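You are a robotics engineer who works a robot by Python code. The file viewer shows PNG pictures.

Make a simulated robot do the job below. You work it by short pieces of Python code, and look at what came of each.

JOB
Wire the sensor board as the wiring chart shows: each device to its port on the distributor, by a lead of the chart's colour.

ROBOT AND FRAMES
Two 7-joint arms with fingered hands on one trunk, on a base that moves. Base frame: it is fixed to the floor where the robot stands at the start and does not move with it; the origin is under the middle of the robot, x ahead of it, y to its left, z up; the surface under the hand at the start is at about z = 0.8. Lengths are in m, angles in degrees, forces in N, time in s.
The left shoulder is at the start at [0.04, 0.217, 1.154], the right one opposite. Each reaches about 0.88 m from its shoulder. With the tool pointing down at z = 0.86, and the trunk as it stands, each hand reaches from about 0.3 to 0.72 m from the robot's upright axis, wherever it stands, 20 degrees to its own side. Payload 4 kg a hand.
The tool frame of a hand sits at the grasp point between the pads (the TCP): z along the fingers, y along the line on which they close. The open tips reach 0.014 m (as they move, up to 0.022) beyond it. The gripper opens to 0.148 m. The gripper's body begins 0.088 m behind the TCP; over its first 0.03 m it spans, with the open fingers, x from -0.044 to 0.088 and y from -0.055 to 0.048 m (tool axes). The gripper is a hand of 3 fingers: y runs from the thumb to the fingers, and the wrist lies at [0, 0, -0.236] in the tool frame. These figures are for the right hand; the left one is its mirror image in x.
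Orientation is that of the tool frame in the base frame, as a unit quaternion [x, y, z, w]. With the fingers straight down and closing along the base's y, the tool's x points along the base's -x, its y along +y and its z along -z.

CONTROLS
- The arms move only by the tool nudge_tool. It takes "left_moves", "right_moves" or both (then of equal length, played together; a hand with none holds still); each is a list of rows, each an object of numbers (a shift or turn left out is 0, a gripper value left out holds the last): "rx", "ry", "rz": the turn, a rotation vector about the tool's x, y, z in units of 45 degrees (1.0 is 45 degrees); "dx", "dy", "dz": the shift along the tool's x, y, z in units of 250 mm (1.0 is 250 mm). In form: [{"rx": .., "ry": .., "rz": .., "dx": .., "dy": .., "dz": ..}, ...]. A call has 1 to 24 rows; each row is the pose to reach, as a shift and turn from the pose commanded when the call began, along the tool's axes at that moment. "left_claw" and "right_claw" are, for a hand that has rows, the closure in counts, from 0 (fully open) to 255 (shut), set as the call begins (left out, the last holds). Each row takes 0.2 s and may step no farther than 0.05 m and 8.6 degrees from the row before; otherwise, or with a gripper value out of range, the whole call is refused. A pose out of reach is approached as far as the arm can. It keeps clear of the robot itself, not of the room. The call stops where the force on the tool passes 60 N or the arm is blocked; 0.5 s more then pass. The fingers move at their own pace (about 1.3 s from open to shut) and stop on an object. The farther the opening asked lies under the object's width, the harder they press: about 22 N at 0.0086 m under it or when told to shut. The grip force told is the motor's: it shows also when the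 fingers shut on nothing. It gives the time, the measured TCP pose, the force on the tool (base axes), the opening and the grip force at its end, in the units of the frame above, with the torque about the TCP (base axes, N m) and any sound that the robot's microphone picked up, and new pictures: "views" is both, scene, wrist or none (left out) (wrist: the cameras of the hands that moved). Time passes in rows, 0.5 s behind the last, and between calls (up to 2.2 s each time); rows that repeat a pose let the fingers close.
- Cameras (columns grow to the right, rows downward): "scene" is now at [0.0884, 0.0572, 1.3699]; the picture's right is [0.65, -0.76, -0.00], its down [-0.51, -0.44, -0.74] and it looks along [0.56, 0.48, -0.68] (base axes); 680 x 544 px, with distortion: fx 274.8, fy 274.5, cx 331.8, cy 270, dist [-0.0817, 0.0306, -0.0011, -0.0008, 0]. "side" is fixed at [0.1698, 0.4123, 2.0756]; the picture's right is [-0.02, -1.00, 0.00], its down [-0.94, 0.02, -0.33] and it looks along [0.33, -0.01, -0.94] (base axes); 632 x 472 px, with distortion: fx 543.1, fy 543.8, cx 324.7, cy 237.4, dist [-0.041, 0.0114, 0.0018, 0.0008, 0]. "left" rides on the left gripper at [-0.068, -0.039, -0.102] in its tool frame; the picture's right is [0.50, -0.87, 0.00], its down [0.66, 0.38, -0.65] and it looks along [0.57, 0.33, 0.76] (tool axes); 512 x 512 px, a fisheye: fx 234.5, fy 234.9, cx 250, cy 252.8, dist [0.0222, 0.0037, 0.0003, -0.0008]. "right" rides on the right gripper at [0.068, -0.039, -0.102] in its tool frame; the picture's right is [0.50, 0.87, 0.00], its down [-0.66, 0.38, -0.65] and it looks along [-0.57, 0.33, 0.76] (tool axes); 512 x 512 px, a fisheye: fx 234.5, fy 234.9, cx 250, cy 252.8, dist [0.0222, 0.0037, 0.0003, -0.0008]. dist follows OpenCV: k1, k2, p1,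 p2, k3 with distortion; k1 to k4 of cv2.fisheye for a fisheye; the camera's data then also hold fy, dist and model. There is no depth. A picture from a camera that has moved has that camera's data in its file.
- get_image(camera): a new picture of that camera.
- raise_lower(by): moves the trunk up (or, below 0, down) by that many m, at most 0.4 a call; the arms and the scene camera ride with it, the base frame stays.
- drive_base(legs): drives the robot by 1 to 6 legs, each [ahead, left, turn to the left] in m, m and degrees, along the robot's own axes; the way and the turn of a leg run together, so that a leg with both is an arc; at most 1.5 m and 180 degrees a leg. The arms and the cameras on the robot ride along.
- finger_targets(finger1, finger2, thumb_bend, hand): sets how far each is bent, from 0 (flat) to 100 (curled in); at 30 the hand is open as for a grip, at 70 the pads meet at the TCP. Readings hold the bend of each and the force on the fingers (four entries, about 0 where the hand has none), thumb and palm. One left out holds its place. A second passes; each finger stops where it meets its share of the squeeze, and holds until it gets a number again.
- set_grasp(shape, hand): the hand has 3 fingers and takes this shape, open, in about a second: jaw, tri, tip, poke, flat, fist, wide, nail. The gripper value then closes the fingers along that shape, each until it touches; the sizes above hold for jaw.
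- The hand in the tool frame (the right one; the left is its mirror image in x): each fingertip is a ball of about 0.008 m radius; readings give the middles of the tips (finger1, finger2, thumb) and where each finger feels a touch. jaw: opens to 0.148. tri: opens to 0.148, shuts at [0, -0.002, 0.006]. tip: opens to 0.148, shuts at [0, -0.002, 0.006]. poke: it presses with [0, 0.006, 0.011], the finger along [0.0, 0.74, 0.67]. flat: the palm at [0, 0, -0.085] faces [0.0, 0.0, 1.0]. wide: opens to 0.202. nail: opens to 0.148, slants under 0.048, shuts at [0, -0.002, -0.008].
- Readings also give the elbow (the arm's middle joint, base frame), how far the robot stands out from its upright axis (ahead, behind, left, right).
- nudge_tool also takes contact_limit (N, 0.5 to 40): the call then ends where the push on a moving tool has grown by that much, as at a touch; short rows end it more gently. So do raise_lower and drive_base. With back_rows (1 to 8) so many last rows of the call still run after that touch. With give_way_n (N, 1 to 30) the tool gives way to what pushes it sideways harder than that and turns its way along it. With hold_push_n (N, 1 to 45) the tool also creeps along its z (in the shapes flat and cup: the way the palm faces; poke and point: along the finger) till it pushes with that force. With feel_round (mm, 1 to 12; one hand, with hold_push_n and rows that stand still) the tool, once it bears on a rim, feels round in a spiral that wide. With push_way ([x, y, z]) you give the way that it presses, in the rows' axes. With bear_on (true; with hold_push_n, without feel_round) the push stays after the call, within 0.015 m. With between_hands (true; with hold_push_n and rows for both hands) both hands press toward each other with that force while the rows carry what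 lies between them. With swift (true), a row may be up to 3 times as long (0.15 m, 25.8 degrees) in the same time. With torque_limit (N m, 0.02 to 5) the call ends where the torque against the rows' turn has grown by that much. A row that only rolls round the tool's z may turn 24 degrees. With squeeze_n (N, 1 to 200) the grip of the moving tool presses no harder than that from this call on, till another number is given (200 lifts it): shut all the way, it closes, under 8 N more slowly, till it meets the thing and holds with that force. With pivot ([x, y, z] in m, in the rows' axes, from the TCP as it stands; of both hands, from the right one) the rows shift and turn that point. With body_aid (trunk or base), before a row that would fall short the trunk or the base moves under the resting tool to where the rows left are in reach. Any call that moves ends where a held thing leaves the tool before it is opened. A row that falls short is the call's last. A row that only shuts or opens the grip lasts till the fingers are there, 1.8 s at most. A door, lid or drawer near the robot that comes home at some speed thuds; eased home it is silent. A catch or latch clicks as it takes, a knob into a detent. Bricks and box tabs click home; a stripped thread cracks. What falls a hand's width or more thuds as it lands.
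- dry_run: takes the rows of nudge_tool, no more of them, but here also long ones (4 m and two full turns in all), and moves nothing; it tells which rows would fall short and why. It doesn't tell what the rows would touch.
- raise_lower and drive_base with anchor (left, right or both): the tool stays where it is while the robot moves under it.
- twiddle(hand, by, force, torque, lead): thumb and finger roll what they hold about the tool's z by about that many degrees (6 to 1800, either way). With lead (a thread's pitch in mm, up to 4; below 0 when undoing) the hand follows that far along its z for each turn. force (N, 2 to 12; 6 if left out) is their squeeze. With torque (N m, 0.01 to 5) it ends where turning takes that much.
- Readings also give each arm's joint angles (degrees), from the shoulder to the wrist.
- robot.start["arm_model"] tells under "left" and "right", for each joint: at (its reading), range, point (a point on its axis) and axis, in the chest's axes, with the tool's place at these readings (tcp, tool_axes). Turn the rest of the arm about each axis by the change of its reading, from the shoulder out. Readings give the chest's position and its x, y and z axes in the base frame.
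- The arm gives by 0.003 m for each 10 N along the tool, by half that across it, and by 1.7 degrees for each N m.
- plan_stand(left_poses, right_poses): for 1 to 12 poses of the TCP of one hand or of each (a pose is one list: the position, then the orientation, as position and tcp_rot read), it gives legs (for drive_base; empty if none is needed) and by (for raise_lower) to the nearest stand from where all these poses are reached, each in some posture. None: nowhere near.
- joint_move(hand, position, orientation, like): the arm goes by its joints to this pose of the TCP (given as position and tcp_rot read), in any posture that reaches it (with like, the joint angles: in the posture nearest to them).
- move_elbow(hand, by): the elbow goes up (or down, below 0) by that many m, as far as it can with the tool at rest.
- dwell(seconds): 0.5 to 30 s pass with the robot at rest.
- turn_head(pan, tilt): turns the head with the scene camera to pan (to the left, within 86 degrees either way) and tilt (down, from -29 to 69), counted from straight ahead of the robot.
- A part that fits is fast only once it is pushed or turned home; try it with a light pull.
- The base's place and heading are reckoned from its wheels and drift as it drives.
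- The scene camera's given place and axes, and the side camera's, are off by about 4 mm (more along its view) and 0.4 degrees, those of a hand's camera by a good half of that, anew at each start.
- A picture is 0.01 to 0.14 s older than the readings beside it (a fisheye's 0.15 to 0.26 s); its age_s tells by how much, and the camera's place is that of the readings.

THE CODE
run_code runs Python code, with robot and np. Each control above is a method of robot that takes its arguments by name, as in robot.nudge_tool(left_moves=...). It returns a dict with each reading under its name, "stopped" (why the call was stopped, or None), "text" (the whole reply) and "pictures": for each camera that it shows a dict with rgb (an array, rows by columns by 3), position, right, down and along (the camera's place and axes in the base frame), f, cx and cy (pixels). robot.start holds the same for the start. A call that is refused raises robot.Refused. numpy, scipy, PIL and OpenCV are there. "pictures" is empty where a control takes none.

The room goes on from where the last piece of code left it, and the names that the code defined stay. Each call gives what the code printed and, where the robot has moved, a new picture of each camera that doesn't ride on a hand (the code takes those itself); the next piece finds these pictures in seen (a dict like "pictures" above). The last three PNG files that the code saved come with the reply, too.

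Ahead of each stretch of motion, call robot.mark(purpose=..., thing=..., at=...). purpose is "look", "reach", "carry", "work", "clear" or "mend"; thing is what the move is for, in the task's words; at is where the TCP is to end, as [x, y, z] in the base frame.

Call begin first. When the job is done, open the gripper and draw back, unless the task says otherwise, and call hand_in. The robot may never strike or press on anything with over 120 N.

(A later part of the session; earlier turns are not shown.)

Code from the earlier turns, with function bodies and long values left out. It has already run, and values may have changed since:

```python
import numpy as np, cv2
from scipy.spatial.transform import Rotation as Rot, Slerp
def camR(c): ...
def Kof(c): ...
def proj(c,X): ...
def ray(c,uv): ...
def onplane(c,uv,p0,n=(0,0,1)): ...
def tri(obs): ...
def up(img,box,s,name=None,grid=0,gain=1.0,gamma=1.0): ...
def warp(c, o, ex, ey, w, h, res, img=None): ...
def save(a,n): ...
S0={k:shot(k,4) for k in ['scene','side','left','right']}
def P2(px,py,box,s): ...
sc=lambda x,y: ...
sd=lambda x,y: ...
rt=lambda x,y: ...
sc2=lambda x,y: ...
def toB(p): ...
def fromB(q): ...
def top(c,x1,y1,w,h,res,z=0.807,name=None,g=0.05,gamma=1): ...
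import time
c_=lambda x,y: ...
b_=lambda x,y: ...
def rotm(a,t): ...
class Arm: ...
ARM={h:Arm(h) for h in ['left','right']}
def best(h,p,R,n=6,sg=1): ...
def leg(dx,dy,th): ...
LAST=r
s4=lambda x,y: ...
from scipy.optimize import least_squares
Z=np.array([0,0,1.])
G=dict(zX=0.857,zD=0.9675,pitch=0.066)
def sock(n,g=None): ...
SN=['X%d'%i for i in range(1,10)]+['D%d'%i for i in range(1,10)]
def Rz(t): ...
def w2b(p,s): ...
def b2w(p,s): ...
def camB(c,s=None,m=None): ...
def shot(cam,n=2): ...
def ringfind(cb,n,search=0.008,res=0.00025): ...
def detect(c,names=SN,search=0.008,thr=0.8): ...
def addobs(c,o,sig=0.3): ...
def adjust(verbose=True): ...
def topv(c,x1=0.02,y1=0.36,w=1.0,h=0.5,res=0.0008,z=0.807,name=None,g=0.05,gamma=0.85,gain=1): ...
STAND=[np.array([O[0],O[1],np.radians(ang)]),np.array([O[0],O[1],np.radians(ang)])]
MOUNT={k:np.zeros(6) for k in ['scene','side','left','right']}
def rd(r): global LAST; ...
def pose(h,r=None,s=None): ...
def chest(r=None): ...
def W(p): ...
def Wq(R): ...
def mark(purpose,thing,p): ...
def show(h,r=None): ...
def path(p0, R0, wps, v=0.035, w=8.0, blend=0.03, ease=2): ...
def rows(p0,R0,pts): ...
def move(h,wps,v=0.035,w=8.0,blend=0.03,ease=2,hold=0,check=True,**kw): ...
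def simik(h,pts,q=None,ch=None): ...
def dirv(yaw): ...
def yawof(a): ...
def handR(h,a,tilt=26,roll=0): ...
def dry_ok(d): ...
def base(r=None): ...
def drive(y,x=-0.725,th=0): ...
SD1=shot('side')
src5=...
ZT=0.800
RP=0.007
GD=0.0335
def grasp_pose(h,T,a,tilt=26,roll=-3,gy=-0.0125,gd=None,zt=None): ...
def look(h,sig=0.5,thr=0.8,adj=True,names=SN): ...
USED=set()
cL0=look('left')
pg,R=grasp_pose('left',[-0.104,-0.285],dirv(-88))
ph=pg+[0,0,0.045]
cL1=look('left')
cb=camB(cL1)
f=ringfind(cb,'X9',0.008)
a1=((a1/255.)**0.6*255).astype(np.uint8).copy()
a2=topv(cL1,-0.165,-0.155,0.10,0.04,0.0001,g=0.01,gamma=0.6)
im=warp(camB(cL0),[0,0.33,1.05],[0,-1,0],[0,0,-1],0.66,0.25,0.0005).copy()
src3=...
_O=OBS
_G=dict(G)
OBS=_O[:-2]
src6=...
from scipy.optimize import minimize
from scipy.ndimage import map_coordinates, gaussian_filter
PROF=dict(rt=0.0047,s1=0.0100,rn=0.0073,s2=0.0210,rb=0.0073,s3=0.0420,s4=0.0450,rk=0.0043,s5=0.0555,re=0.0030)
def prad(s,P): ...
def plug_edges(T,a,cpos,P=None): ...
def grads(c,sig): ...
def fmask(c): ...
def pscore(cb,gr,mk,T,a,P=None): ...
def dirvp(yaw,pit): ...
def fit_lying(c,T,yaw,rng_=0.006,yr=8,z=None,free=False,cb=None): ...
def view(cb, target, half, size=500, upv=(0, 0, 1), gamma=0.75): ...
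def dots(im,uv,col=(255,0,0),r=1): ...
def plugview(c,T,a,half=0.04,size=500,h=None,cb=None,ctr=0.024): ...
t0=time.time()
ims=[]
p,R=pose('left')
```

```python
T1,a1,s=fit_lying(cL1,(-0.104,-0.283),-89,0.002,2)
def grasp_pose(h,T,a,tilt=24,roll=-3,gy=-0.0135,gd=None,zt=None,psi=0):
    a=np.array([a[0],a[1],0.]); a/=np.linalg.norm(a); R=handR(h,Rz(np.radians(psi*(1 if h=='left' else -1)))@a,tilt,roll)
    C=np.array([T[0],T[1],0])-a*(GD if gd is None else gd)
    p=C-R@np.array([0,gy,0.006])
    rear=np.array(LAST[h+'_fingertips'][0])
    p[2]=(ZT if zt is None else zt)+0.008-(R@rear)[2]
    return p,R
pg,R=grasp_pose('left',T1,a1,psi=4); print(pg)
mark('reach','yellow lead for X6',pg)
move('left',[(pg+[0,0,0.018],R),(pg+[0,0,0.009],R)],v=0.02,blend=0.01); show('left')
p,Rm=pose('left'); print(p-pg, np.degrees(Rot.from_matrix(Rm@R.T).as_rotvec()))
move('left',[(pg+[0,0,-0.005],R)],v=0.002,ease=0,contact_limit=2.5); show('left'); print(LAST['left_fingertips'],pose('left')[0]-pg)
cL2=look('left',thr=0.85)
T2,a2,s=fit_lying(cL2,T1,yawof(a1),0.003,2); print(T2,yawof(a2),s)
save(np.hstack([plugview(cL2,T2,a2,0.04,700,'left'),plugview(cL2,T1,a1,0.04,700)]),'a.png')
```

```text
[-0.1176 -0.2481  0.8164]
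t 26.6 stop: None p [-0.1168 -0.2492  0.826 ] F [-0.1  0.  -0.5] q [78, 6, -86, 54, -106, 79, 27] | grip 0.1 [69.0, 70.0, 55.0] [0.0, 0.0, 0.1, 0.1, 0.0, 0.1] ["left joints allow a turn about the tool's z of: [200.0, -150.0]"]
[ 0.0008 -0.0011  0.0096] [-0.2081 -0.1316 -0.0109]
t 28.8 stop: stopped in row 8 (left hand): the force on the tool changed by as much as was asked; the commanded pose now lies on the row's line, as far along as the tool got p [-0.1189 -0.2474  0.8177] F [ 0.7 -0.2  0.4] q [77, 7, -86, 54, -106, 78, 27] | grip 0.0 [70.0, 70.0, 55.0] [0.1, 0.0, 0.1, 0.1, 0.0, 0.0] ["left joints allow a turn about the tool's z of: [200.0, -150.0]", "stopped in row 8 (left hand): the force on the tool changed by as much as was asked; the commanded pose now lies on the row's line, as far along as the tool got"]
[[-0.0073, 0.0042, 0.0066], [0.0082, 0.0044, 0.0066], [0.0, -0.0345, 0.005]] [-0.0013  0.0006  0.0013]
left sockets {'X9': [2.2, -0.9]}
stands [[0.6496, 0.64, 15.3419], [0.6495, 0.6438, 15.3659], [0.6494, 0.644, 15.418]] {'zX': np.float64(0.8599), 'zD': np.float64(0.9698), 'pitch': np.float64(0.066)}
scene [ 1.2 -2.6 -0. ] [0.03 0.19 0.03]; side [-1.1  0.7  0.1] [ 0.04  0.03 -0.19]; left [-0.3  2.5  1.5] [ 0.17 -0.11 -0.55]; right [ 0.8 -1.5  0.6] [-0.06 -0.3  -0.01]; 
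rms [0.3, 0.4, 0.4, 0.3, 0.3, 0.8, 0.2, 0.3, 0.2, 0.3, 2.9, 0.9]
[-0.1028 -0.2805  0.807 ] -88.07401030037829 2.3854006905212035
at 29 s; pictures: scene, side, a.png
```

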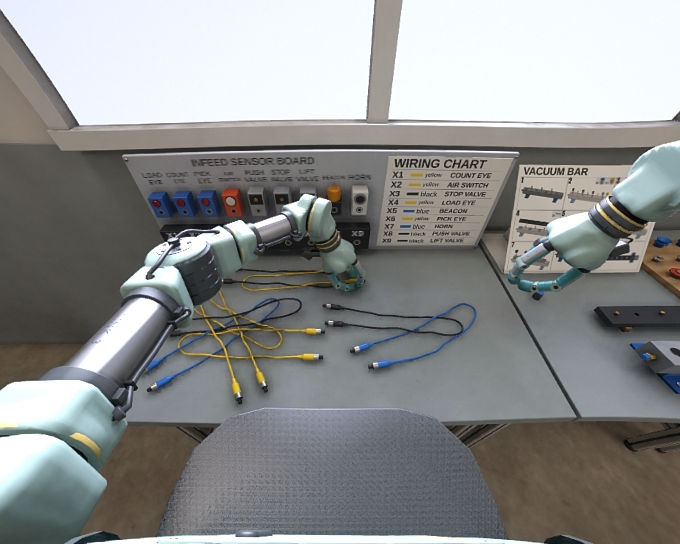

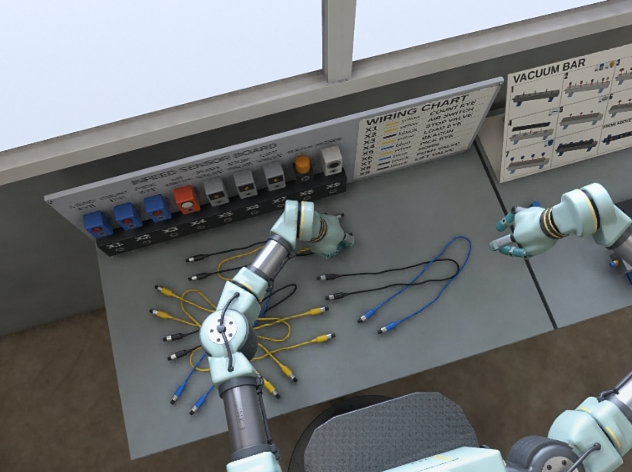

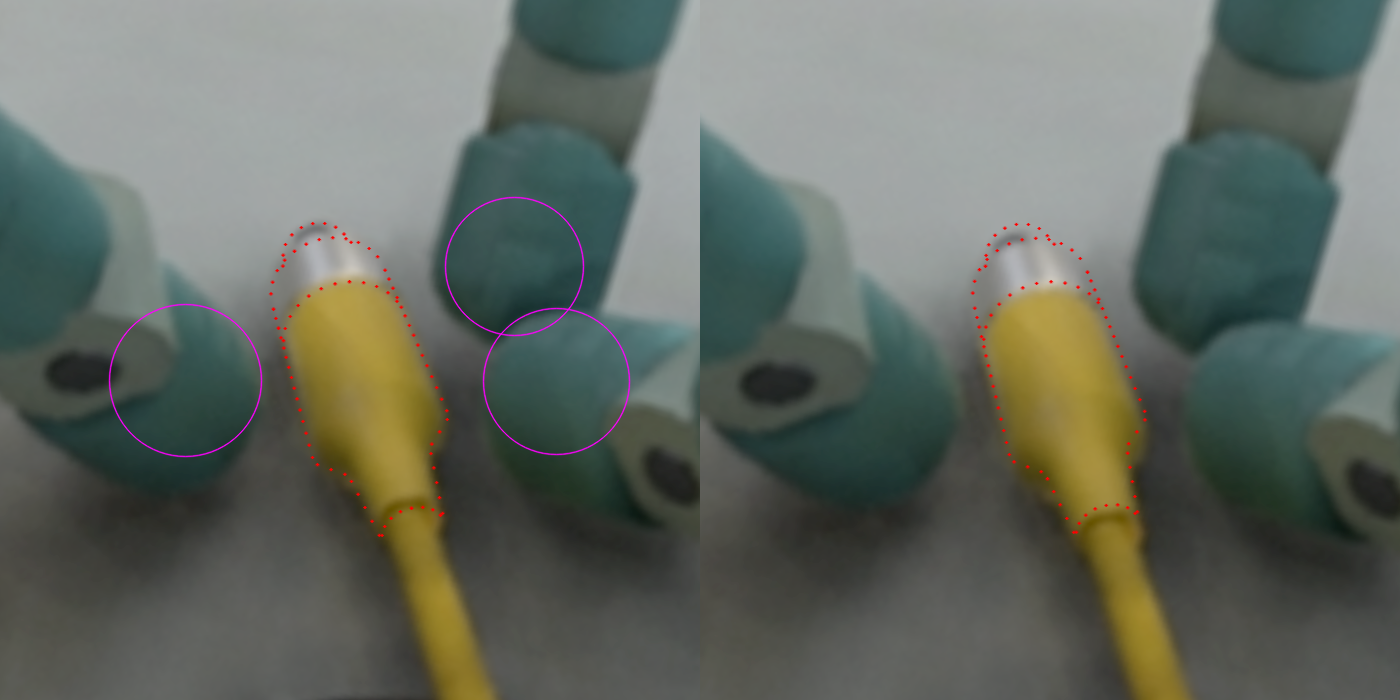

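```python
for i in range(3):
    c=shot('left',1); print(c['position'],c['along'],c['age_s'],np.abs(cv2.GaussianBlur(c['rgb']-cL2['rgb'],(0,0),1.5)).max(), detect(c,['X9'])['X9']['uv'])
print(cL2['position'],cL2['along'],cL2['age_s'],detect(cL2,['X9'])['X9']['uv'])
for cc in [cL0,cL1,cL2]:
    r=cc['r']; p=np.array(r['left_position']); Rq=Rot.from_quat(r['left_tcp_rot']).as_matrix()
    ch_=np.array(r['chest position']); cR_=np.array(r['chest axes']).T
    pf,Rf,_,_=ARM['left'].fk(np.radians(r['left_joint angles']))
    print((cc['position']-p)@Rq, 'fk-read',(cR_@pf+ch_-p)*1000, np.degrees(Rot.from_matrix(cR_@Rf@Rq.T).as_rotvec()), r['chest position'],r['chest axes'][2])
c['r']=LAST; cL2b=c
```

```text
[0.6053 0.4858 0.8802] [-0.0412 -0.8962 -0.4418] 0.221 9.153075 [474.0981 246.064 ]
[0.6053 0.4858 0.8802] [-0.0412 -0.8962 -0.4418] 0.221 8.303746 [474.0985 246.0634]
[0.6053 0.4858 0.8802] [-0.0412 -0.8962 -0.4418] 0.221 9.157353 [474.0961 246.0655]
[0.6053 0.4858 0.8802] [-0.0412 -0.8962 -0.4418] 0.221 [474.0961 246.0676]
[-0.0686 -0.0404 -0.1024] fk-read [-2.604  -1.4029  2.7399] [ 0.2175 -0.158  -0.016 ] [0.0051, 0.2718, 1.1536] [0.0039, 0.0005, 1.0]
[-0.066  -0.039  -0.1039] fk-read [-2.9472 -3.8853  3.5335] [ 0.1378 -0.1626 -0.0704] [0.006, 0.2693, 1.1527] [0.0049, -0.0006, 1.0]
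[-0.0679 -0.0402 -0.1016] fk-read [-2.5858 -3.4394  1.9328] [ 0.2906 -0.1299  0.0142] [0.0061, 0.2693, 1.1526] [0.0051, -0.0006, 1.0]
at 29 s; pictures: none, as the robot has not moved
```

```python
src7=r'''
def whiten(c,names,sig,sp=0.0007,sr=0.0008):
    s=STAND[0 if c['name']=='side' else c['stand']]; m=MOUNT[c['name']]; X=[sock(n) for n in names]
    u0=proj(camB(c,s,m),X).ravel(); J=[]
    for i in range(6):
        d=np.zeros(6); d[i]=sp if i<3 else sr; J.append(proj(camB(c,s,m+d),X).ravel()-u0)
    J=np.array(J).T; C=np.eye(len(u0))*sig**2+(0 if c['name']=='side' else J@J.T)
    return np.linalg.inv(np.linalg.cholesky(C))
def addobs(c,o,sig=0.3):
    if not o: return
    cc={k:v for k,v in c.items() if k not in('rgb','r')}
    OBS.append((cc,list(o),np.array([o[n]['uv'] for n in o]),whiten(cc,list(o),sig)))
'''
open('lib7.py','w').write(src7); exec(src7)
OBS=[(c,n,uv,whiten(c,n,0.25)) for c,n,uv,s in OBS if len(n)]
src3b=src3[src3.index('def adjust'):src3.index('def topv')].replace("r.append(((proj(cb,[sock(n,g) for n in ns_])-uv)/sig).ravel())","r.append(sig@(proj(cb,[sock(n,g) for n in ns_])-uv).ravel())")
open('lib3b.py','w').write(src3b); exec(src3b); adjust()
V=[(cL1,(-0.1037,-0.2829),-89),(cL1,(-0.0462,-0.2793),-81.2),(cL1,(-0.1853,-0.167),79.5),(cL2,(-0.1028,-0.2805),-88)]
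GR={id(c):(camB(c),grads(c,0.9),fmask(c)) for c in [cL1,cL2]}
keys=list(PROF)
for it in range(3):
    F=[fit_lying(c,T,yw,0.002,2) for c,T,yw in V]; V=[(v[0],f[0],yawof(f[1])) for v,f in zip(V,F)]
    def ob(x):
        P=dict(zip(keys,x/1000)); return -sum(pscore(*GR[id(v[0])],f[0],f[1],P) for v,f in zip(V,F))
    x0=np.array([PROF[k] for k in keys])*1000
    o=minimize(ob,x0,method='Nelder-Mead',options=dict(initial_simplex=np.vstack([x0,x0-0.4*np.eye(10)]),maxfev=600)); PROF.update(dict(zip(keys,o.x/1000))); print(np.round(o.x,2),o.fun)
for f in F: print(f[0],yawof(f[1]),f[2])
save(np.hstack([plugview(v[0],f[0],f[1],0.03,380) for v,f in zip(V,F)]),'a.png')
```

```text
stands [[0.6496, 0.6412, 15.4115], [0.6495, 0.6446, 15.4004], [0.6495, 0.6453, 15.4452]] {'zX': np.float64(0.8592), 'zD': np.float64(0.9692), 'pitch': np.float64(0.066)}
scene [ 0.4 -3.3  0.7] [0.09 0.2  0.06]; side [-1.7  0.5  0.9] [ 0.05  0.06 -0.13]; left [0.1 1.3 0.8] [ 0.27 -0.14 -0.33]; right [ 0.7 -1.2  0.7] [-0.07 -0.39 -0.08]; 
rms [0.3, 0.4, 0.6, 0.3, 0.4, 0.6, 0.3, 0.3, 0.2, 0.4, 1.1, 0.6]
[ 4.07  9.04  6.83 20.92  6.91 41.53 47.78  3.69 55.28  2.86] -10.766083797898215
[ 3.85  8.82  6.6  20.88  6.91 41.11 48.13  3.62 55.3   3.  ] -10.979830583615247
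[ 3.81  8.83  6.56 20.83  6.96 40.44 48.57  3.68 55.33  2.94] -11.01945386321143
[-0.1046 -0.284   0.807 ] -88.78122841149901 2.899107266754726
[-0.0471 -0.28    0.807 ] -81.10757509923761 2.937205101501752
[-0.188  -0.1684  0.807 ] 80.45379550025787 2.642667558234531
[-0.1022 -0.2817  0.807 ] -87.80808388798785 2.522172304516491
at 29 s; pictures: a.png
```

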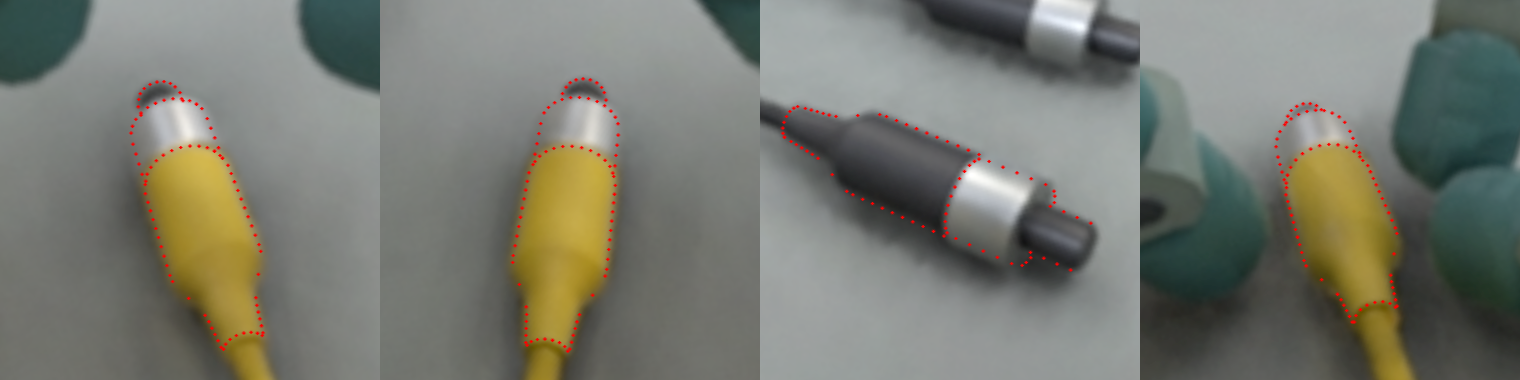

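```python
PROF.update(rt=0.0042,s1=0.0095,rn=0.0069,s2=0.021,rb=0.0070,s3=0.0415,s4=0.045,rk=0.0042,s5=0.0553,re=0.003)
src8=r'''
def camnom(h):
    sx=1 if h=='right' else -1
    pos=np.array([0.068*sx,-0.0392,-0.1022])
    al=np.array([-0.5668*sx,0.3272,0.7561]); rt_=np.array([0.5,0.866*sx,0]); dn=np.cross(al,rt_)
    return pos,Rot.from_matrix(np.array([rt_,dn,al])).as_matrix()
def toolcam(c):
    # the tool's pose that goes with this hand picture's (noisy) camera place
    h=c['name']; pos,Rc=camnom(h); s=STAND[c['stand']]
    Rw=camR(c).T@Rc; pw=np.array(c['position'])-Rw@pos
    return w2b(pw,s),Rz(s[2]).T@Rw
def tipsrel(c,T,a):
    h=c['name']; p,R=toolcam(c); l=np.cross(Z,a); l/=np.linalg.norm(l); u=np.cross(a,l)
    X=p+np.array(c['r'][h+'_fingertips'])@R.T-T
    return np.round(np.c_[-X@a,X@l,X@u]*1000,1)
'''
open('lib8.py','w').write(src8); exec(src8)
for c in [cL0,cL1,cL2]:
    p,R=toolcam(c); p2,R2=pose('left',c['r']); print((p-p2)*1000,np.degrees(Rot.from_matrix(R.T@R2).as_rotvec()))
T2,a2,s=fit_lying(cL2,F[3][0],-88,0.002,2); print(T2,yawof(a2)); print(tipsrel(cL2,T2,a2))
```

```text
[ 0.8247  0.9905 -0.2791] [ 0.1374  0.1741 -0.0802]
[ 0.2207 -0.9641  1.9982] [-0.1375  0.1476  0.0576]
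[ 1.1596 -0.0892 -0.9827] [-0.081   0.1997  0.0207]
[-0.1022 -0.2814  0.807 ] -87.74655521826072
[[ 36.8 -19.9   0.9]
 [ 22.7 -19.1   7.3]
 [ 32.6  19.2   3.4]]
at 29 s; pictures: none, as the robot has not moved
```

```python
def blob(c,uv,rad):
    g=c['rgb'].mean(2); u=np.array(uv,float)
    yy,xx=np.mgrid[:512,:512]
    for i in range(4):
        m=((xx-u[0])/rad[0])**2+((yy-u[1])/rad[1])**2<1; v=g[m]; lo,hi=np.percentile(v,[10,75]); w=np.clip((0.5*(lo+hi)-v)/(hi-lo)*3+0.5,0,1)
        u=np.array([(xx[m]*w).sum(),(yy[m]*w).sum()])/w.sum()
    return u
CAP=[('right','D',30,blob(S0['right'],(397,183),(10,7))),('right','P',30,blob(S0['right'],(412.5,236.5),(15,12))),('right','D',-90,blob(S0['right'],(103,182),(10,7))),
('left','D',30,blob(S0['left'],(100,173),(10,7))),('left','P',30,blob(S0['left'],(84,223),(15,12))),('left','D',-90,blob(S0['left'],(394.5,171),(10,7))),
('right','T',-90,np.array([90.3,238.3])),('left','T',-90,np.array([408.3,222.5]))]
print(CAP)
def capres(M,lm):
    r=[]
    for h,k,az,uv in CAP:
        rr,zz,w={'D':lm[0:3],'P':lm[3:6],'T':np.r_[lm[3:5],lm[6]]}[k]
        er=dirv(az); n=np.cross(Z,er); n=n*np.sign(n@[0.068,-0.039,0]); X=rr*er+w*n+zz*Z
        if h=='left': X[0]*=-1
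        pos,Rc=camnom(h); c=dict(S0[h]); c.update(position=pos,right=Rc[0],down=Rc[1],along=Rc[2])
        r.append((proj(camB(c,np.zeros(3),M[h]),X)[0]-uv)/(1.0 if k!='T' else 1.5))
    r.append((lm-LM0)/np.array([.004,.006,.002,.004,.006,.002,.002])); return np.concatenate(r)
LM0=np.array([.077,-.015,.007,.066,-.046,.008,.009]); LM=LM0.copy()
src3b=src3b.replace("x0=np.r_[np.ravel(STAND),np.concatenate([MOUNT[k] for k in cams]),","x0=np.r_[np.ravel(STAND),np.concatenate([MOUNT[k] for k in cams]),LM,").replace("        r.append(((S-prev)","        r.append(capres(M,x[-10:-3])); r.append(((S-prev)").replace("    S,M,g=unpack(so.x);","    LM[:]=so.x[-10:-3]; S,M,g=unpack(so.x);")
open('lib3b.py','w').write(src3b); exec(src3b); adjust(); print(LM,np.round(capres(MOUNT,LM),1))
for c in [cL1,cL2]:
    for z in [0.804,0.8055,0.807,0.8085]:
        T,a,s=fit_lying(c,(-0.1035,-0.283+(z-0.807)*1.3),-88.5,0.002,2,z=z); print(z,T,round(yawof(a),1),round(s,3),tipsrel(c,T,a).ravel() if c is cL2 else '')
```

```text
[('right', 'D', 30, array([396.9619, 183.4637])), ('right', 'P', 30, array([412.6558, 237.0663])), ('right', 'D', -90, array([103.2151, 182.5225])), ('left', 'D', 30, array([100.4168, 173.1656])), ('left', 'P', 30, array([ 84.18  , 223.3166])), ('left', 'D', -90, array([394.6065, 170.9924])), ('right', 'T', -90, array([ 90.3, 238.3])), ('left', 'T', -90, array([408.3, 222.5]))]
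stands [[0.6502, 0.6398, 15.4035], [0.6502, 0.6435, 15.4027], [0.6501, 0.644, 15.4468]] {'zX': np.float64(0.8599), 'zD': np.float64(0.9698), 'pitch': np.float64(0.066)}
scene [ 1.7 -3.9  1.1] [0.09 0.19 0.05]; side [-1.2  0.1  1.7] [ 0.03  0.04 -0.14]; left [1.1 2.6 1.5] [ 0.27 -0.13 -0.27]; right [-1.2 -1.8  0.5] [-0.02 -0.42 -0.05]; 
rms [0.3, 0.4, 0.6, 0.3, 0.4, 0.6, 0.4, 0.3, 0.2, 0.5, 1.3, 0.6]
[ 0.0786 -0.0146  0.0072  0.0661 -0.048   0.0088  0.0084] [ 0.2 -0.2 -0.6 -0.   0.2  0.2 -0.3 -0.2  0.2  0.2 -0.4  0.1 -0.5 -0.2  0.8  0.   0.4  0.1  0.1  0.  -0.3  0.4 -0.3]
0.804 [-0.1053 -0.2882  0.804 ] -88.6 2.813 
0.8055 [-0.1051 -0.2865  0.8055] -88.7 2.828 
0.807 [-0.1047 -0.2847  0.807 ] -88.7 2.844 
0.8085 [-0.1044 -0.2832  0.8085] -88.8 2.841 
0.804 [-0.1026 -0.2882  0.804 ] -86.8 2.423 [ 45.3 -18.6   3.9  31.2 -18.1  10.3  40.5  20.4   6.4]
0.8055 [-0.1023 -0.2854  0.8055] -87.1 2.466 [ 42.4 -19.3   2.4  28.3 -18.7   8.8  37.8  19.8   4.9]
0.807 [-0.1021 -0.2829  0.807 ] -87.5 2.478 [ 39.8 -19.9   0.9  25.7 -19.2   7.3  35.4  19.2   3.4]
0.8085 [-0.102  -0.2806  0.8085] -87.9 2.447 [ 37.3 -20.4  -0.6  23.2 -19.5   5.8  33.2  18.8   1.9]
at 29 s; pictures: none, as the robot has not moved
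```

```python
T2,a2,s=fit_lying(cL2,(-0.1021,-0.2829),-87.5,0.002,2)
r=rd(robot.finger_targets(thumb_bend=68,hand='left')); show('left'); print(r['left_fingertips'],r['left_width'])
cL3=shot('left'); cL3['r']=r
T3,a3,s=fit_lying(cL3,T2[:2]+[-0.004,0],-92,0.004,8,free=True); print(T3,a3,yawof(a3),s); print(tipsrel(cL3,T3,a3))
save(np.hstack([plugview(cL3,T3,a3,0.04,700,'left'),view(camB(cL3),T3-0.024*a3,0.04,700)[0]]),'a.png')
```

```text
t 30.2 stop: None p [-0.1192 -0.2489  0.8191] F [1.  0.2 2.8] q [77, 7, -86, 54, -106, 79, 27] | grip 21.0 [67.0, 68.0, 68.0] [13.4, 9.2, 0.1, 0.0, 19.9, 0.1] []
[[-0.0081, 0.0104, 0.0073], [0.0064, 0.0089, 0.0074], [0.0001, -0.0128, 0.0074]] 0.0099
[-0.1078 -0.2845  0.8055] [ 0.0649 -0.9964 -0.0538] -86.27364489751484 1.5809497543985702
[[ 41.3 -19.4   2. ]
 [ 28.4 -17.3   8.4]
 [ 34.4   4.1   4.5]]
at 30 s; pictures: scene, side, a.png
```

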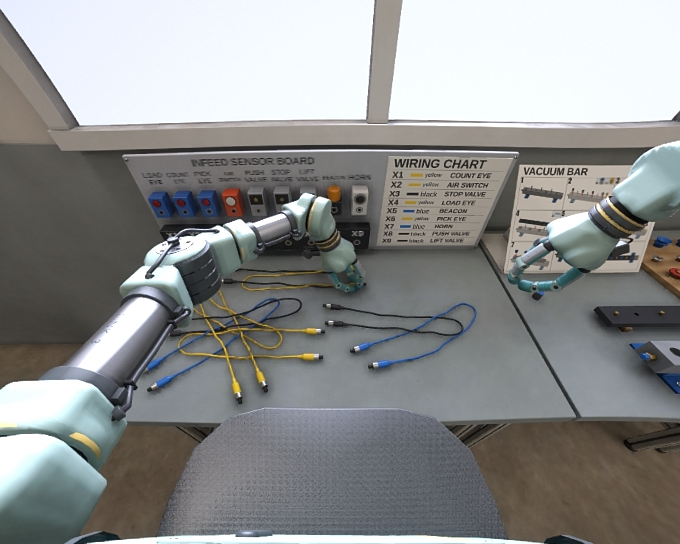

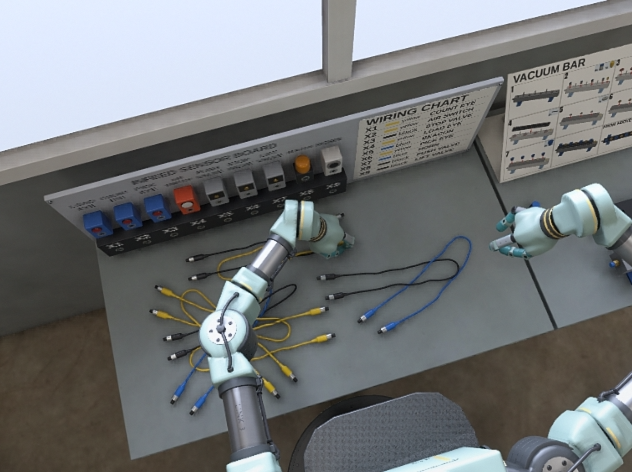

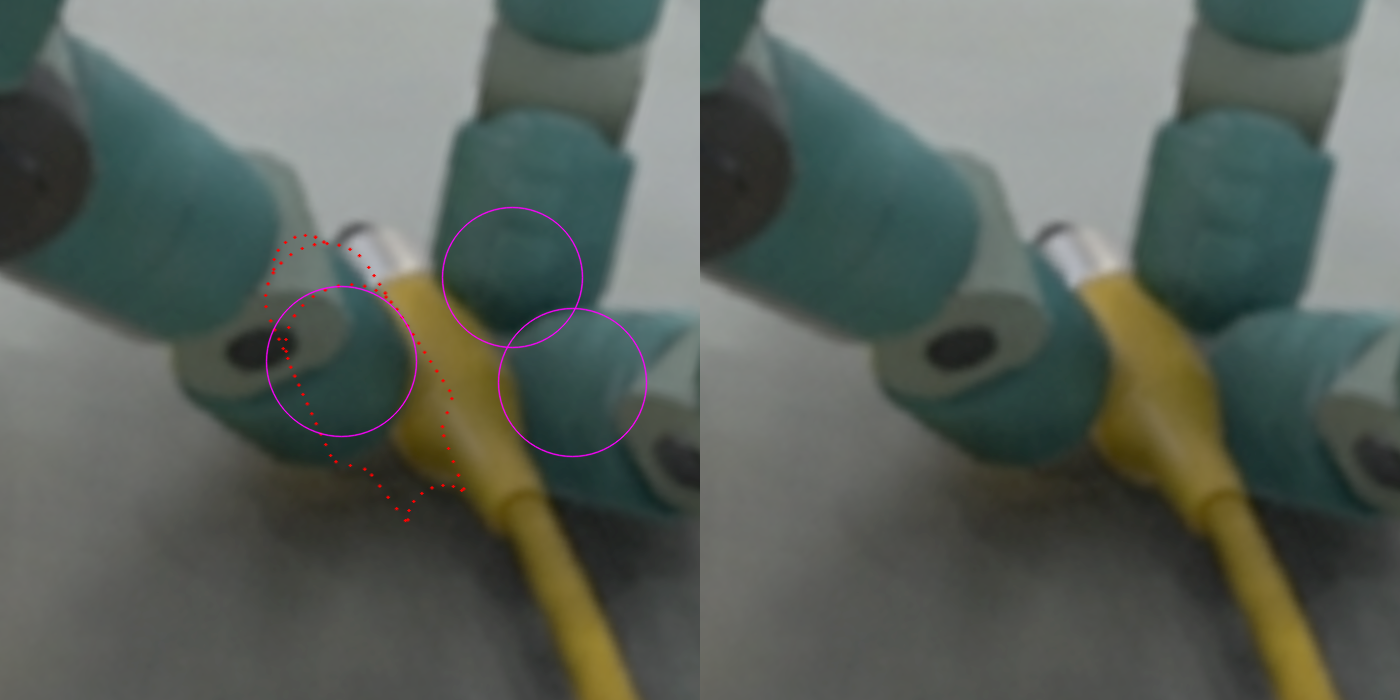

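```python
T3,a3,s=fit_lying(cL3,T2[:2]+[-0.012,0],-88,0.004,8,free=False); print(T3,a3,yawof(a3),s); print(tipsrel(cL3,T3,a3))
p,R=pose('left'); mark('carry','yellow lead to X6',p+[-0.01,0.0,0.05])
move('left',[(p+[0,0,0.02],R),(p+[-0.015,0.01,0.05],R)],v=0.015); show('left'); print(LAST['left_fingertips'],LAST['left_width'])
cL4=shot('left'); cL4['r']=LAST
p3,R3=toolcam(cL3); p4,R4=toolcam(cL4); Tt=R3.T@(T3-p3); at=R3.T@a3; print(Tt,at)
save(np.hstack([plugview(cL3,T3,a3,0.04,700,'left'),plugview(cL4,p4+R4@Tt,R4@at,0.04,700,'left')]),'a.png')
cR=shot('right'); cb=camB(cR); im,pp=view(cb,p4+R4@Tt,0.08,700); X,_,w=plug_edges(p4+R4@Tt,R4@at,cb['position']); dots(im,pp(X[w>0]))
cS=shot('scene'); im2=plugview(cS,p4+R4@Tt,R4@at,0.08,700)
save(np.hstack([im,im2]),'b.png')
```

```text
[-0.1145 -0.2844  0.807 ] [ 0.0824 -0.9966  0.    ] -85.27568384841055 2.132542946815053
[[ 40.8 -12.    2.7]
 [ 27.5 -10.2   8.4]
 [ 33.3  11.4   4.8]]
t 31.9 stop: None p [-0.1348 -0.2385  0.867 ] F [-0.4  0.1 -0.3] q [81, 11, -86, 65, -107, 82, 34] | grip 21.0 [67.0, 68.0, 68.0] [11.8, 9.6, 0.0, 0.0, 19.9, 0.1] ["left joints allow a turn about the tool's z of: [200.0, -160.0]"]
[[-0.0081, 0.0104, 0.0073], [0.0064, 0.0089, 0.0074], [-0.0003, -0.0138, 0.0062]] 0.0099
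[ 0.0283 -0.0015  0.0259] [0.9129 0.0045 0.4082]
at 32 s; pictures: scene, side, a.png, b.png
```

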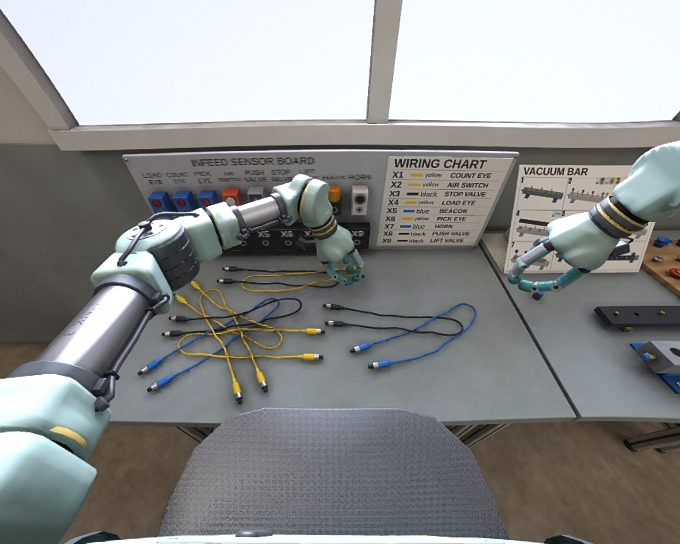

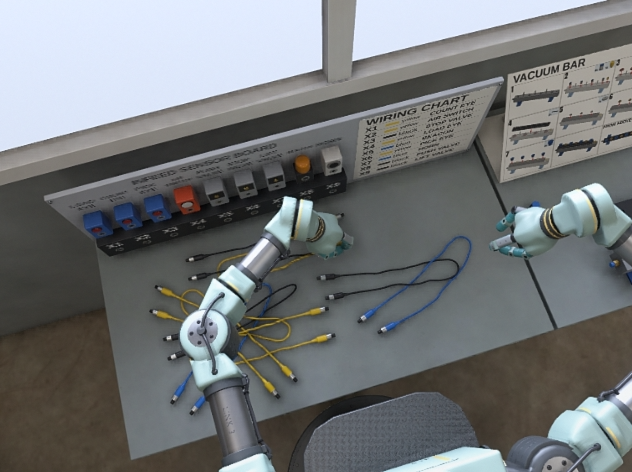

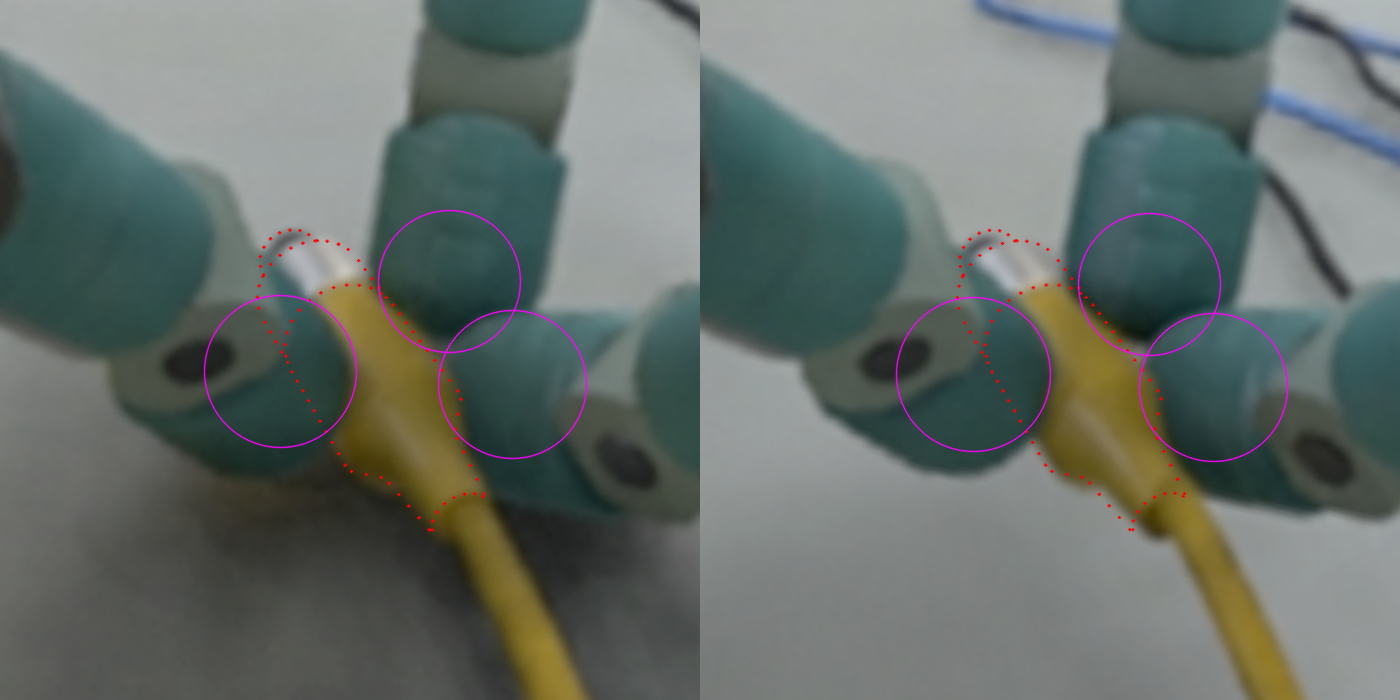

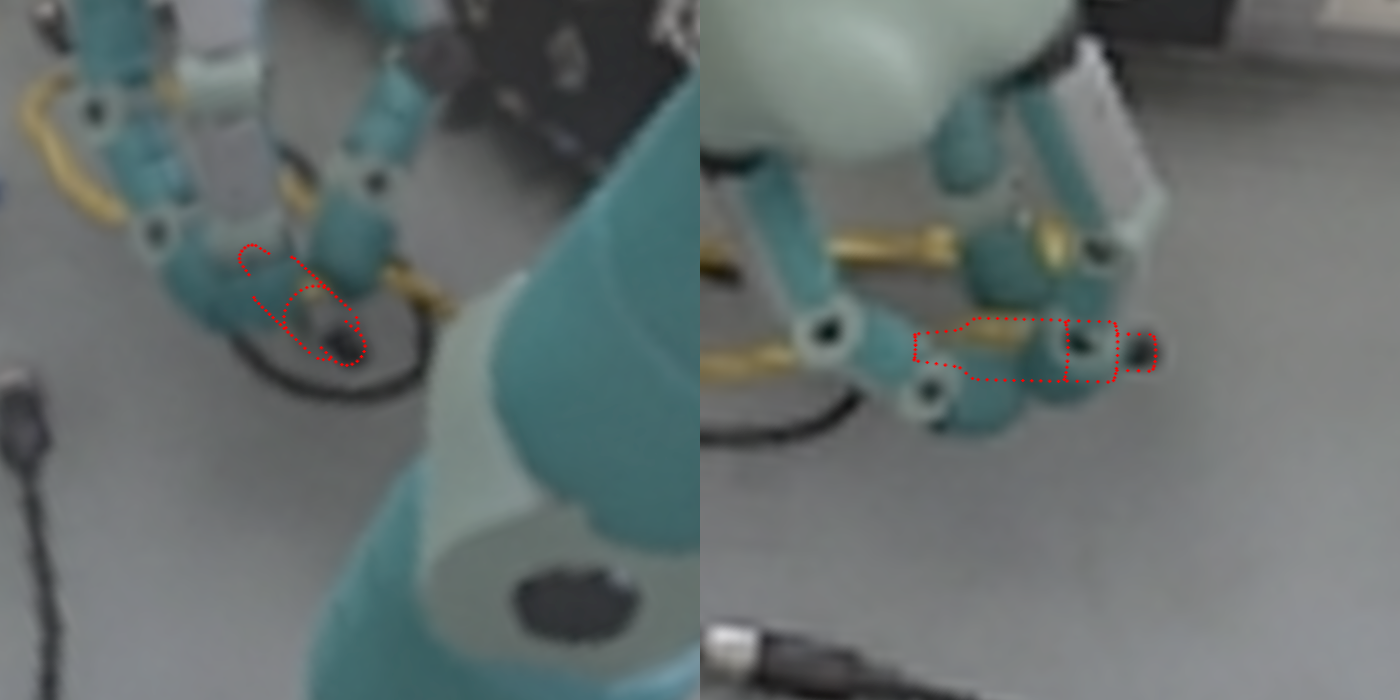

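```python
src9=r'''
def fit_hand(c,Tt,at,sp=1.5,sa=4.0,K=60,coarse=True):
    h=c['name']; cb=camB(c); p,R=toolcam(c); mk=fmask(c)
    e1=np.array([0,1.,0])-at*at[1]; e1/=np.linalg.norm(e1); e2=np.cross(at,e1); C0=Tt-0.033*at
    def Ta(x):
        a=at+np.radians(2*x[3])*e1+np.radians(2*x[4])*e2; a/=np.linalg.norm(a)
        return C0+(x[0]*at+x[1]*e1+x[2]*e2)*0.001+0.033*a,a
    def ob(x,g):
        T,a=Ta(x); return -K*pscore(cb,g,mk,p+R@T,R@a)+0.5*((x[:3]/sp)**2).sum()+0.5*((2*x[3:]/sa)**2).sum()
    g=grads(c,0.9); best_=None
    starts=[np.zeros(5)]
    if coarse:
        g2=grads(c,1.5); r_=np.random.default_rng(1); X=r_.normal(size=(250,5))*np.array([sp,sp,sp*.5,sa/2,sa/3]); starts+=list(X[np.argsort([ob(x,g2) for x in X])[:3]])
    for x0 in starts:
        o=minimize(ob,x0,args=(g,),method='Nelder-Mead',options=dict(initial_simplex=np.vstack([x0,x0+0.7*np.eye(5)]),xatol=0.03,fatol=3e-3,maxfev=500))
        if best_ is None or o.fun<best_.fun: best_=o
    T,a=Ta(best_.x); return T,a,pscore(cb,g,mk,p+R@T,R@a)
def align(a,b):
    v=np.cross(a,b); n=np.linalg.norm(v)
    return np.eye(3) if n<1e-9 else rotm(v,np.arctan2(n,a@b))
def ins_pose(h,n,Tt,at,gap,roll=0,dirn=(1,0,0)):
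    R=handR(h,[1,0,0],24,roll); R=align(R@at,np.array(dirn,float)/np.linalg.norm(dirn))@R
    return sock(n)+[-gap,0,0]-R@Tt,R
def pnp(c,o,sig=0.25):
    # this picture's camera place, refined on the sockets it shows
    m0=MOUNT[c['name']]; X=[sock(n) for n in o]; uv=np.array([o[n]['uv'] for n in o]); S=np.array([.0009]*3+[.0015]*3)
    if not o: return camB(c),np.zeros(6),0
    f=lambda d:np.r_[((proj(camB(c,None,m0+d*S),X)-uv)/sig).ravel(),d]
    so=least_squares(f,np.zeros(6),loss='soft_l1'); return camB(c,None,m0+so.x*S),so.x*S,float(np.sqrt(np.mean(so.fun[:-6]**2))*sig)
def truetool(c,cb):
    # tool pose that goes with a refined camera place
    c0=camB(c); p,R=toolcam(c); D=camR(cb).T@camR(c0)
    return cb['position']+D@(p-c0['position']),D@R
def aim(h,n,Tt,at,refit=True,name='a.png',half=0.045,add=True,thr=0.85,**kw):
    c=shot(h); c['r']=LAST; o={k:f for k,f in detect(c,search=0.005,thr=thr).items() if k not in USED}
    if add: addobs(c,o,0.25)
    cb,d,rms=pnp(c,o); s=0
    if refit: Tt,at,s=fit_hand(c,Tt,at,**kw)
    p,R=truetool(c,cb); T=p+R@Tt; a=R@at
    print('socks',list(o),'rms %.2f'%rms,'corr',np.round(d[:3]*1000,1),'| plug tool',np.round(Tt*1000,1),np.round(at,3),'s %.2f'%s)
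    print('  tip-socket mm',np.round((T-sock(n))*1000,1),'yaw %.1f pitch %.1f'%(yawof(a),np.degrees(np.arcsin(a[2]))),'| true-read tcp',np.round((p-pose(h)[0])*1000,1))
    im,pp=view(cb,T-0.018*a,half,600); im0=im.copy(); X,_,w=plug_edges(T,a,cb['position']); dots(im,pp(X[w>0]))
    an=np.linspace(0,6.28,30); dots(im,pp(sock(n)+0.01*np.c_[0*an,np.cos(an),np.sin(an)]),(0,255,0))
    if name: save(np.hstack([im0,im]),name)
    return dict(c=c,cb=cb,Tt=Tt,at=at,p=p,R=R,T=T,a=a,o=o)
'''
open('lib9.py','w').write(src9); exec(src9)
Tt4,at4,s=fit_hand(cL4,Tt,at,sp=1.0); print(Tt4,at4,s)
pi_,Ri=ins_pose('left','X6',Tt4,at4,0.022)
mark('carry','yellow lead to X6',pi_)
move('left',[(np.array([-0.17,-0.15,0.895]),handR('left',dirv(-40),24)),(pi_+[-0.04,0,0.008],Ri),(pi_,Ri)],v=0.03); show('left'); print(LAST['left_fingertips'])
A=aim('left','X6',Tt4,at4,sp=1.0)
save(up(A['c']['rgb'],(0,0,512,400),2),'b.png')
```

```text
[ 0.0282 -0.003   0.0267] [ 0.9091 -0.0395  0.4148] 2.1150650481871427
t 35.4 stop: None p [-0.0568 -0.067   0.8724] F [-0.1  0.3  0.1] q [80, 24, -85, 80, -145, 89, 120] | grip 20.4 [67.0, 68.0, 68.0] [11.8, 9.6, 0.0, 0.1, 19.9, 0.1] ["left joints allow a turn about the tool's z of: [310.0, -60.0]"]
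[[-0.0081, 0.0104, 0.0073], [0.0064, 0.0089, 0.0074], [-0.0003, -0.0138, 0.0062]]
socks ['X4', 'X5', 'X7'] rms 0.09 corr [-1.1  1.1 -0.3] | plug tool [28.5 -2.4 26.9] [ 0.913 -0.031  0.407] s 2.21
  tip-socket mm [-19.6  -0.2  -0.7] yaw -0.7 pitch 0.2 | true-read tcp [ 0.1  0.  -0.3]
at 36 s; pictures: scene, side, a.png, b.png
```

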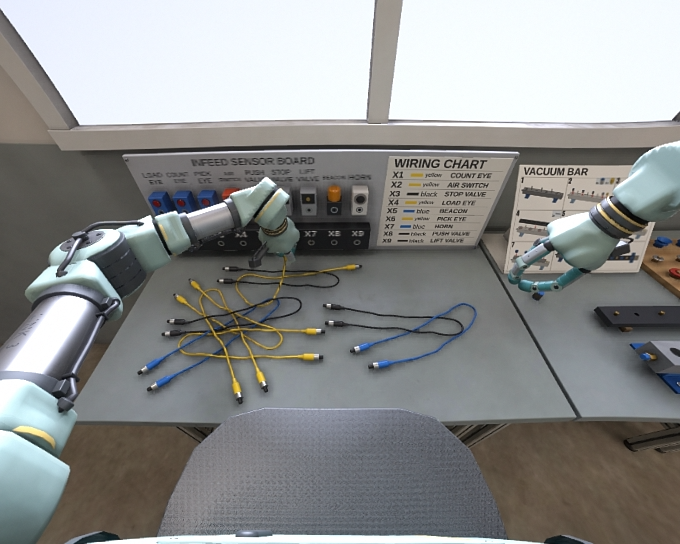

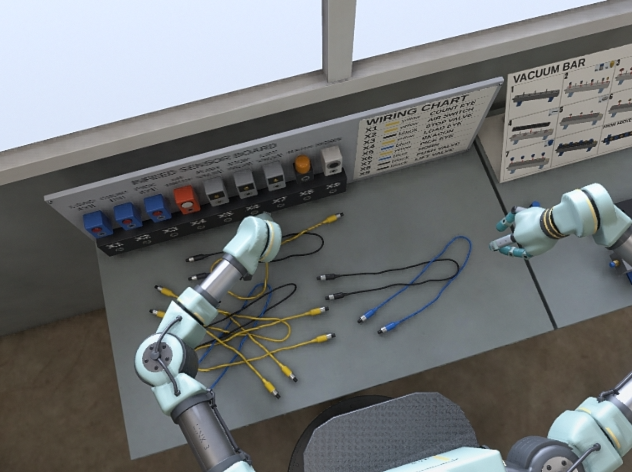

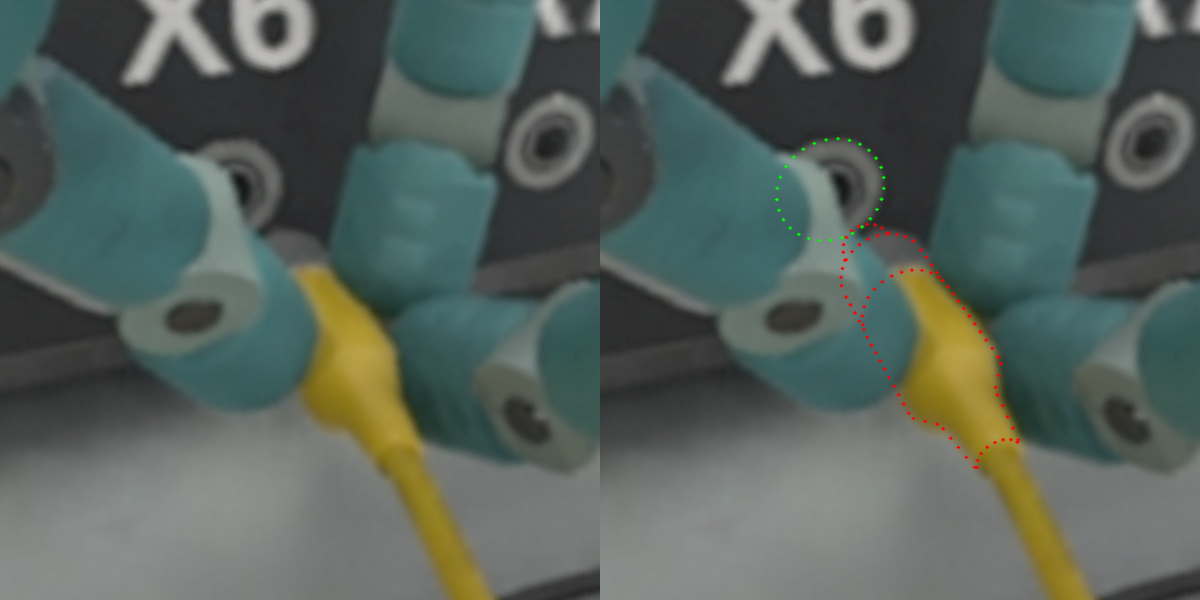

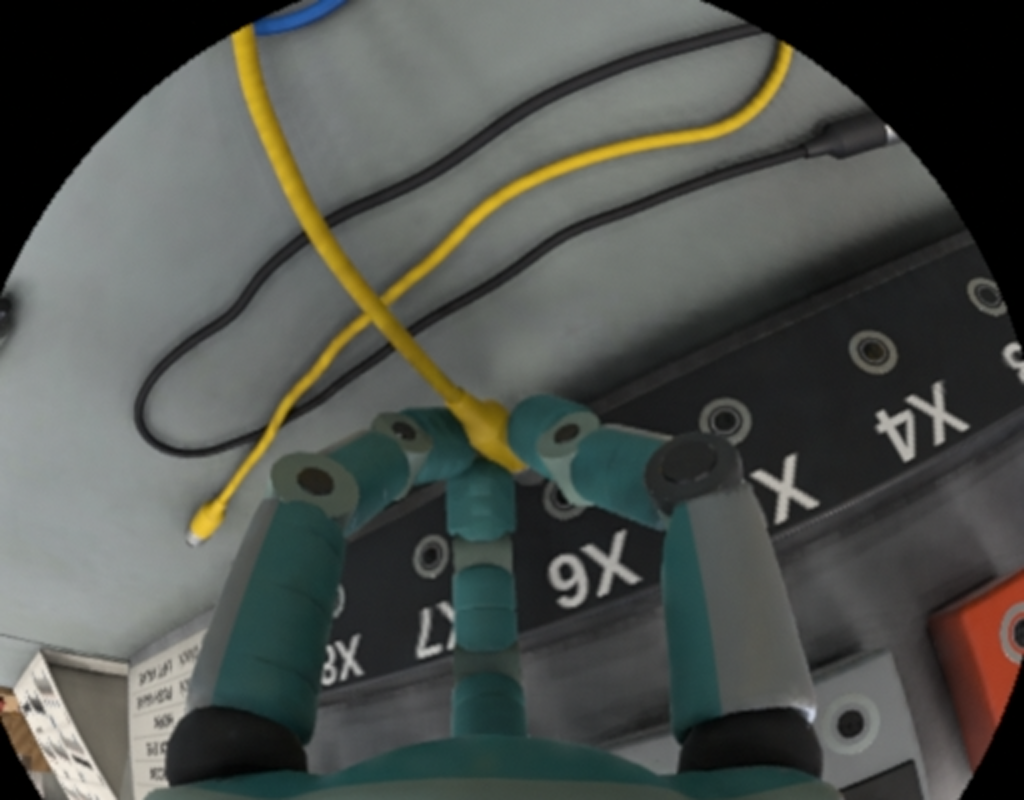

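```python
def goal(h,A,n,depth,off=(0,0)):
    # pose (in read terms) that puts the plug's nose at this depth on the socket's axis
    p,R=pose(h); D=align(A['a'],np.array([1.,0,0])); Rn=D@A['R']; pn=sock(n)+[depth,off[0],off[1]]-Rn@A['Tt']
    return p+(pn-A['p']),D@R
mark('work','yellow lead into X6',goal('left',A,'X6',0.010)[0])
p0,R0=pose('left'); pts=[goal('left',A,'X6',d) for d in [-0.015,-0.010,-0.006,-0.004]+list(np.arange(-0.0025,0.0125,0.0012))]
r=rd(robot.nudge_tool(left_moves=rows(p0,R0,pts),contact_limit=5)); show('left'); print(r['left_fingertips'],r['left_torque'])
A2=aim('left','X6',A['Tt'],A['at'],sp=1.0)
```

```text
t 39.7 stop: stopped in row 17 (left hand): the force on the tool changed by as much as was asked; the commanded pose now lies on the row's line, as far along as the tool got p [-0.0319 -0.0683  0.8736] F [-1.9  0.6  0.3] q [81, 21, -84, 71, -143, 87, 116] | grip 21.3 [67.0, 69.0, 68.0] [12.1, 10.6, 0.0, 0.0, 20.2, 0.0] ["left joints allow a turn about the tool's z of: [300.0, -70.0]", "stopped in row 17 (left hand): the force on the tool changed by as much as was asked; the commanded pose now lies on the row's line, as far along as the tool got"]
[[-0.009, 0.0101, 0.0084], [0.006, 0.0075, 0.0073], [-0.0003, -0.0138, 0.0062]] [-0.01, -0.02, 0.04]
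socks ['X4', 'X5', 'X7'] rms 0.04 corr [0.2 0.9 0.5] | plug tool [23.6  0.3 33.3] [0.822 0.034 0.568] s 2.34
  tip-socket mm [ 3.4 -3.5 -6.6] yaw -3.6 pitch -10.4 | true-read tcp [0.1 0.2 0.4]
at 40 s; pictures: scene, side, a.png
```

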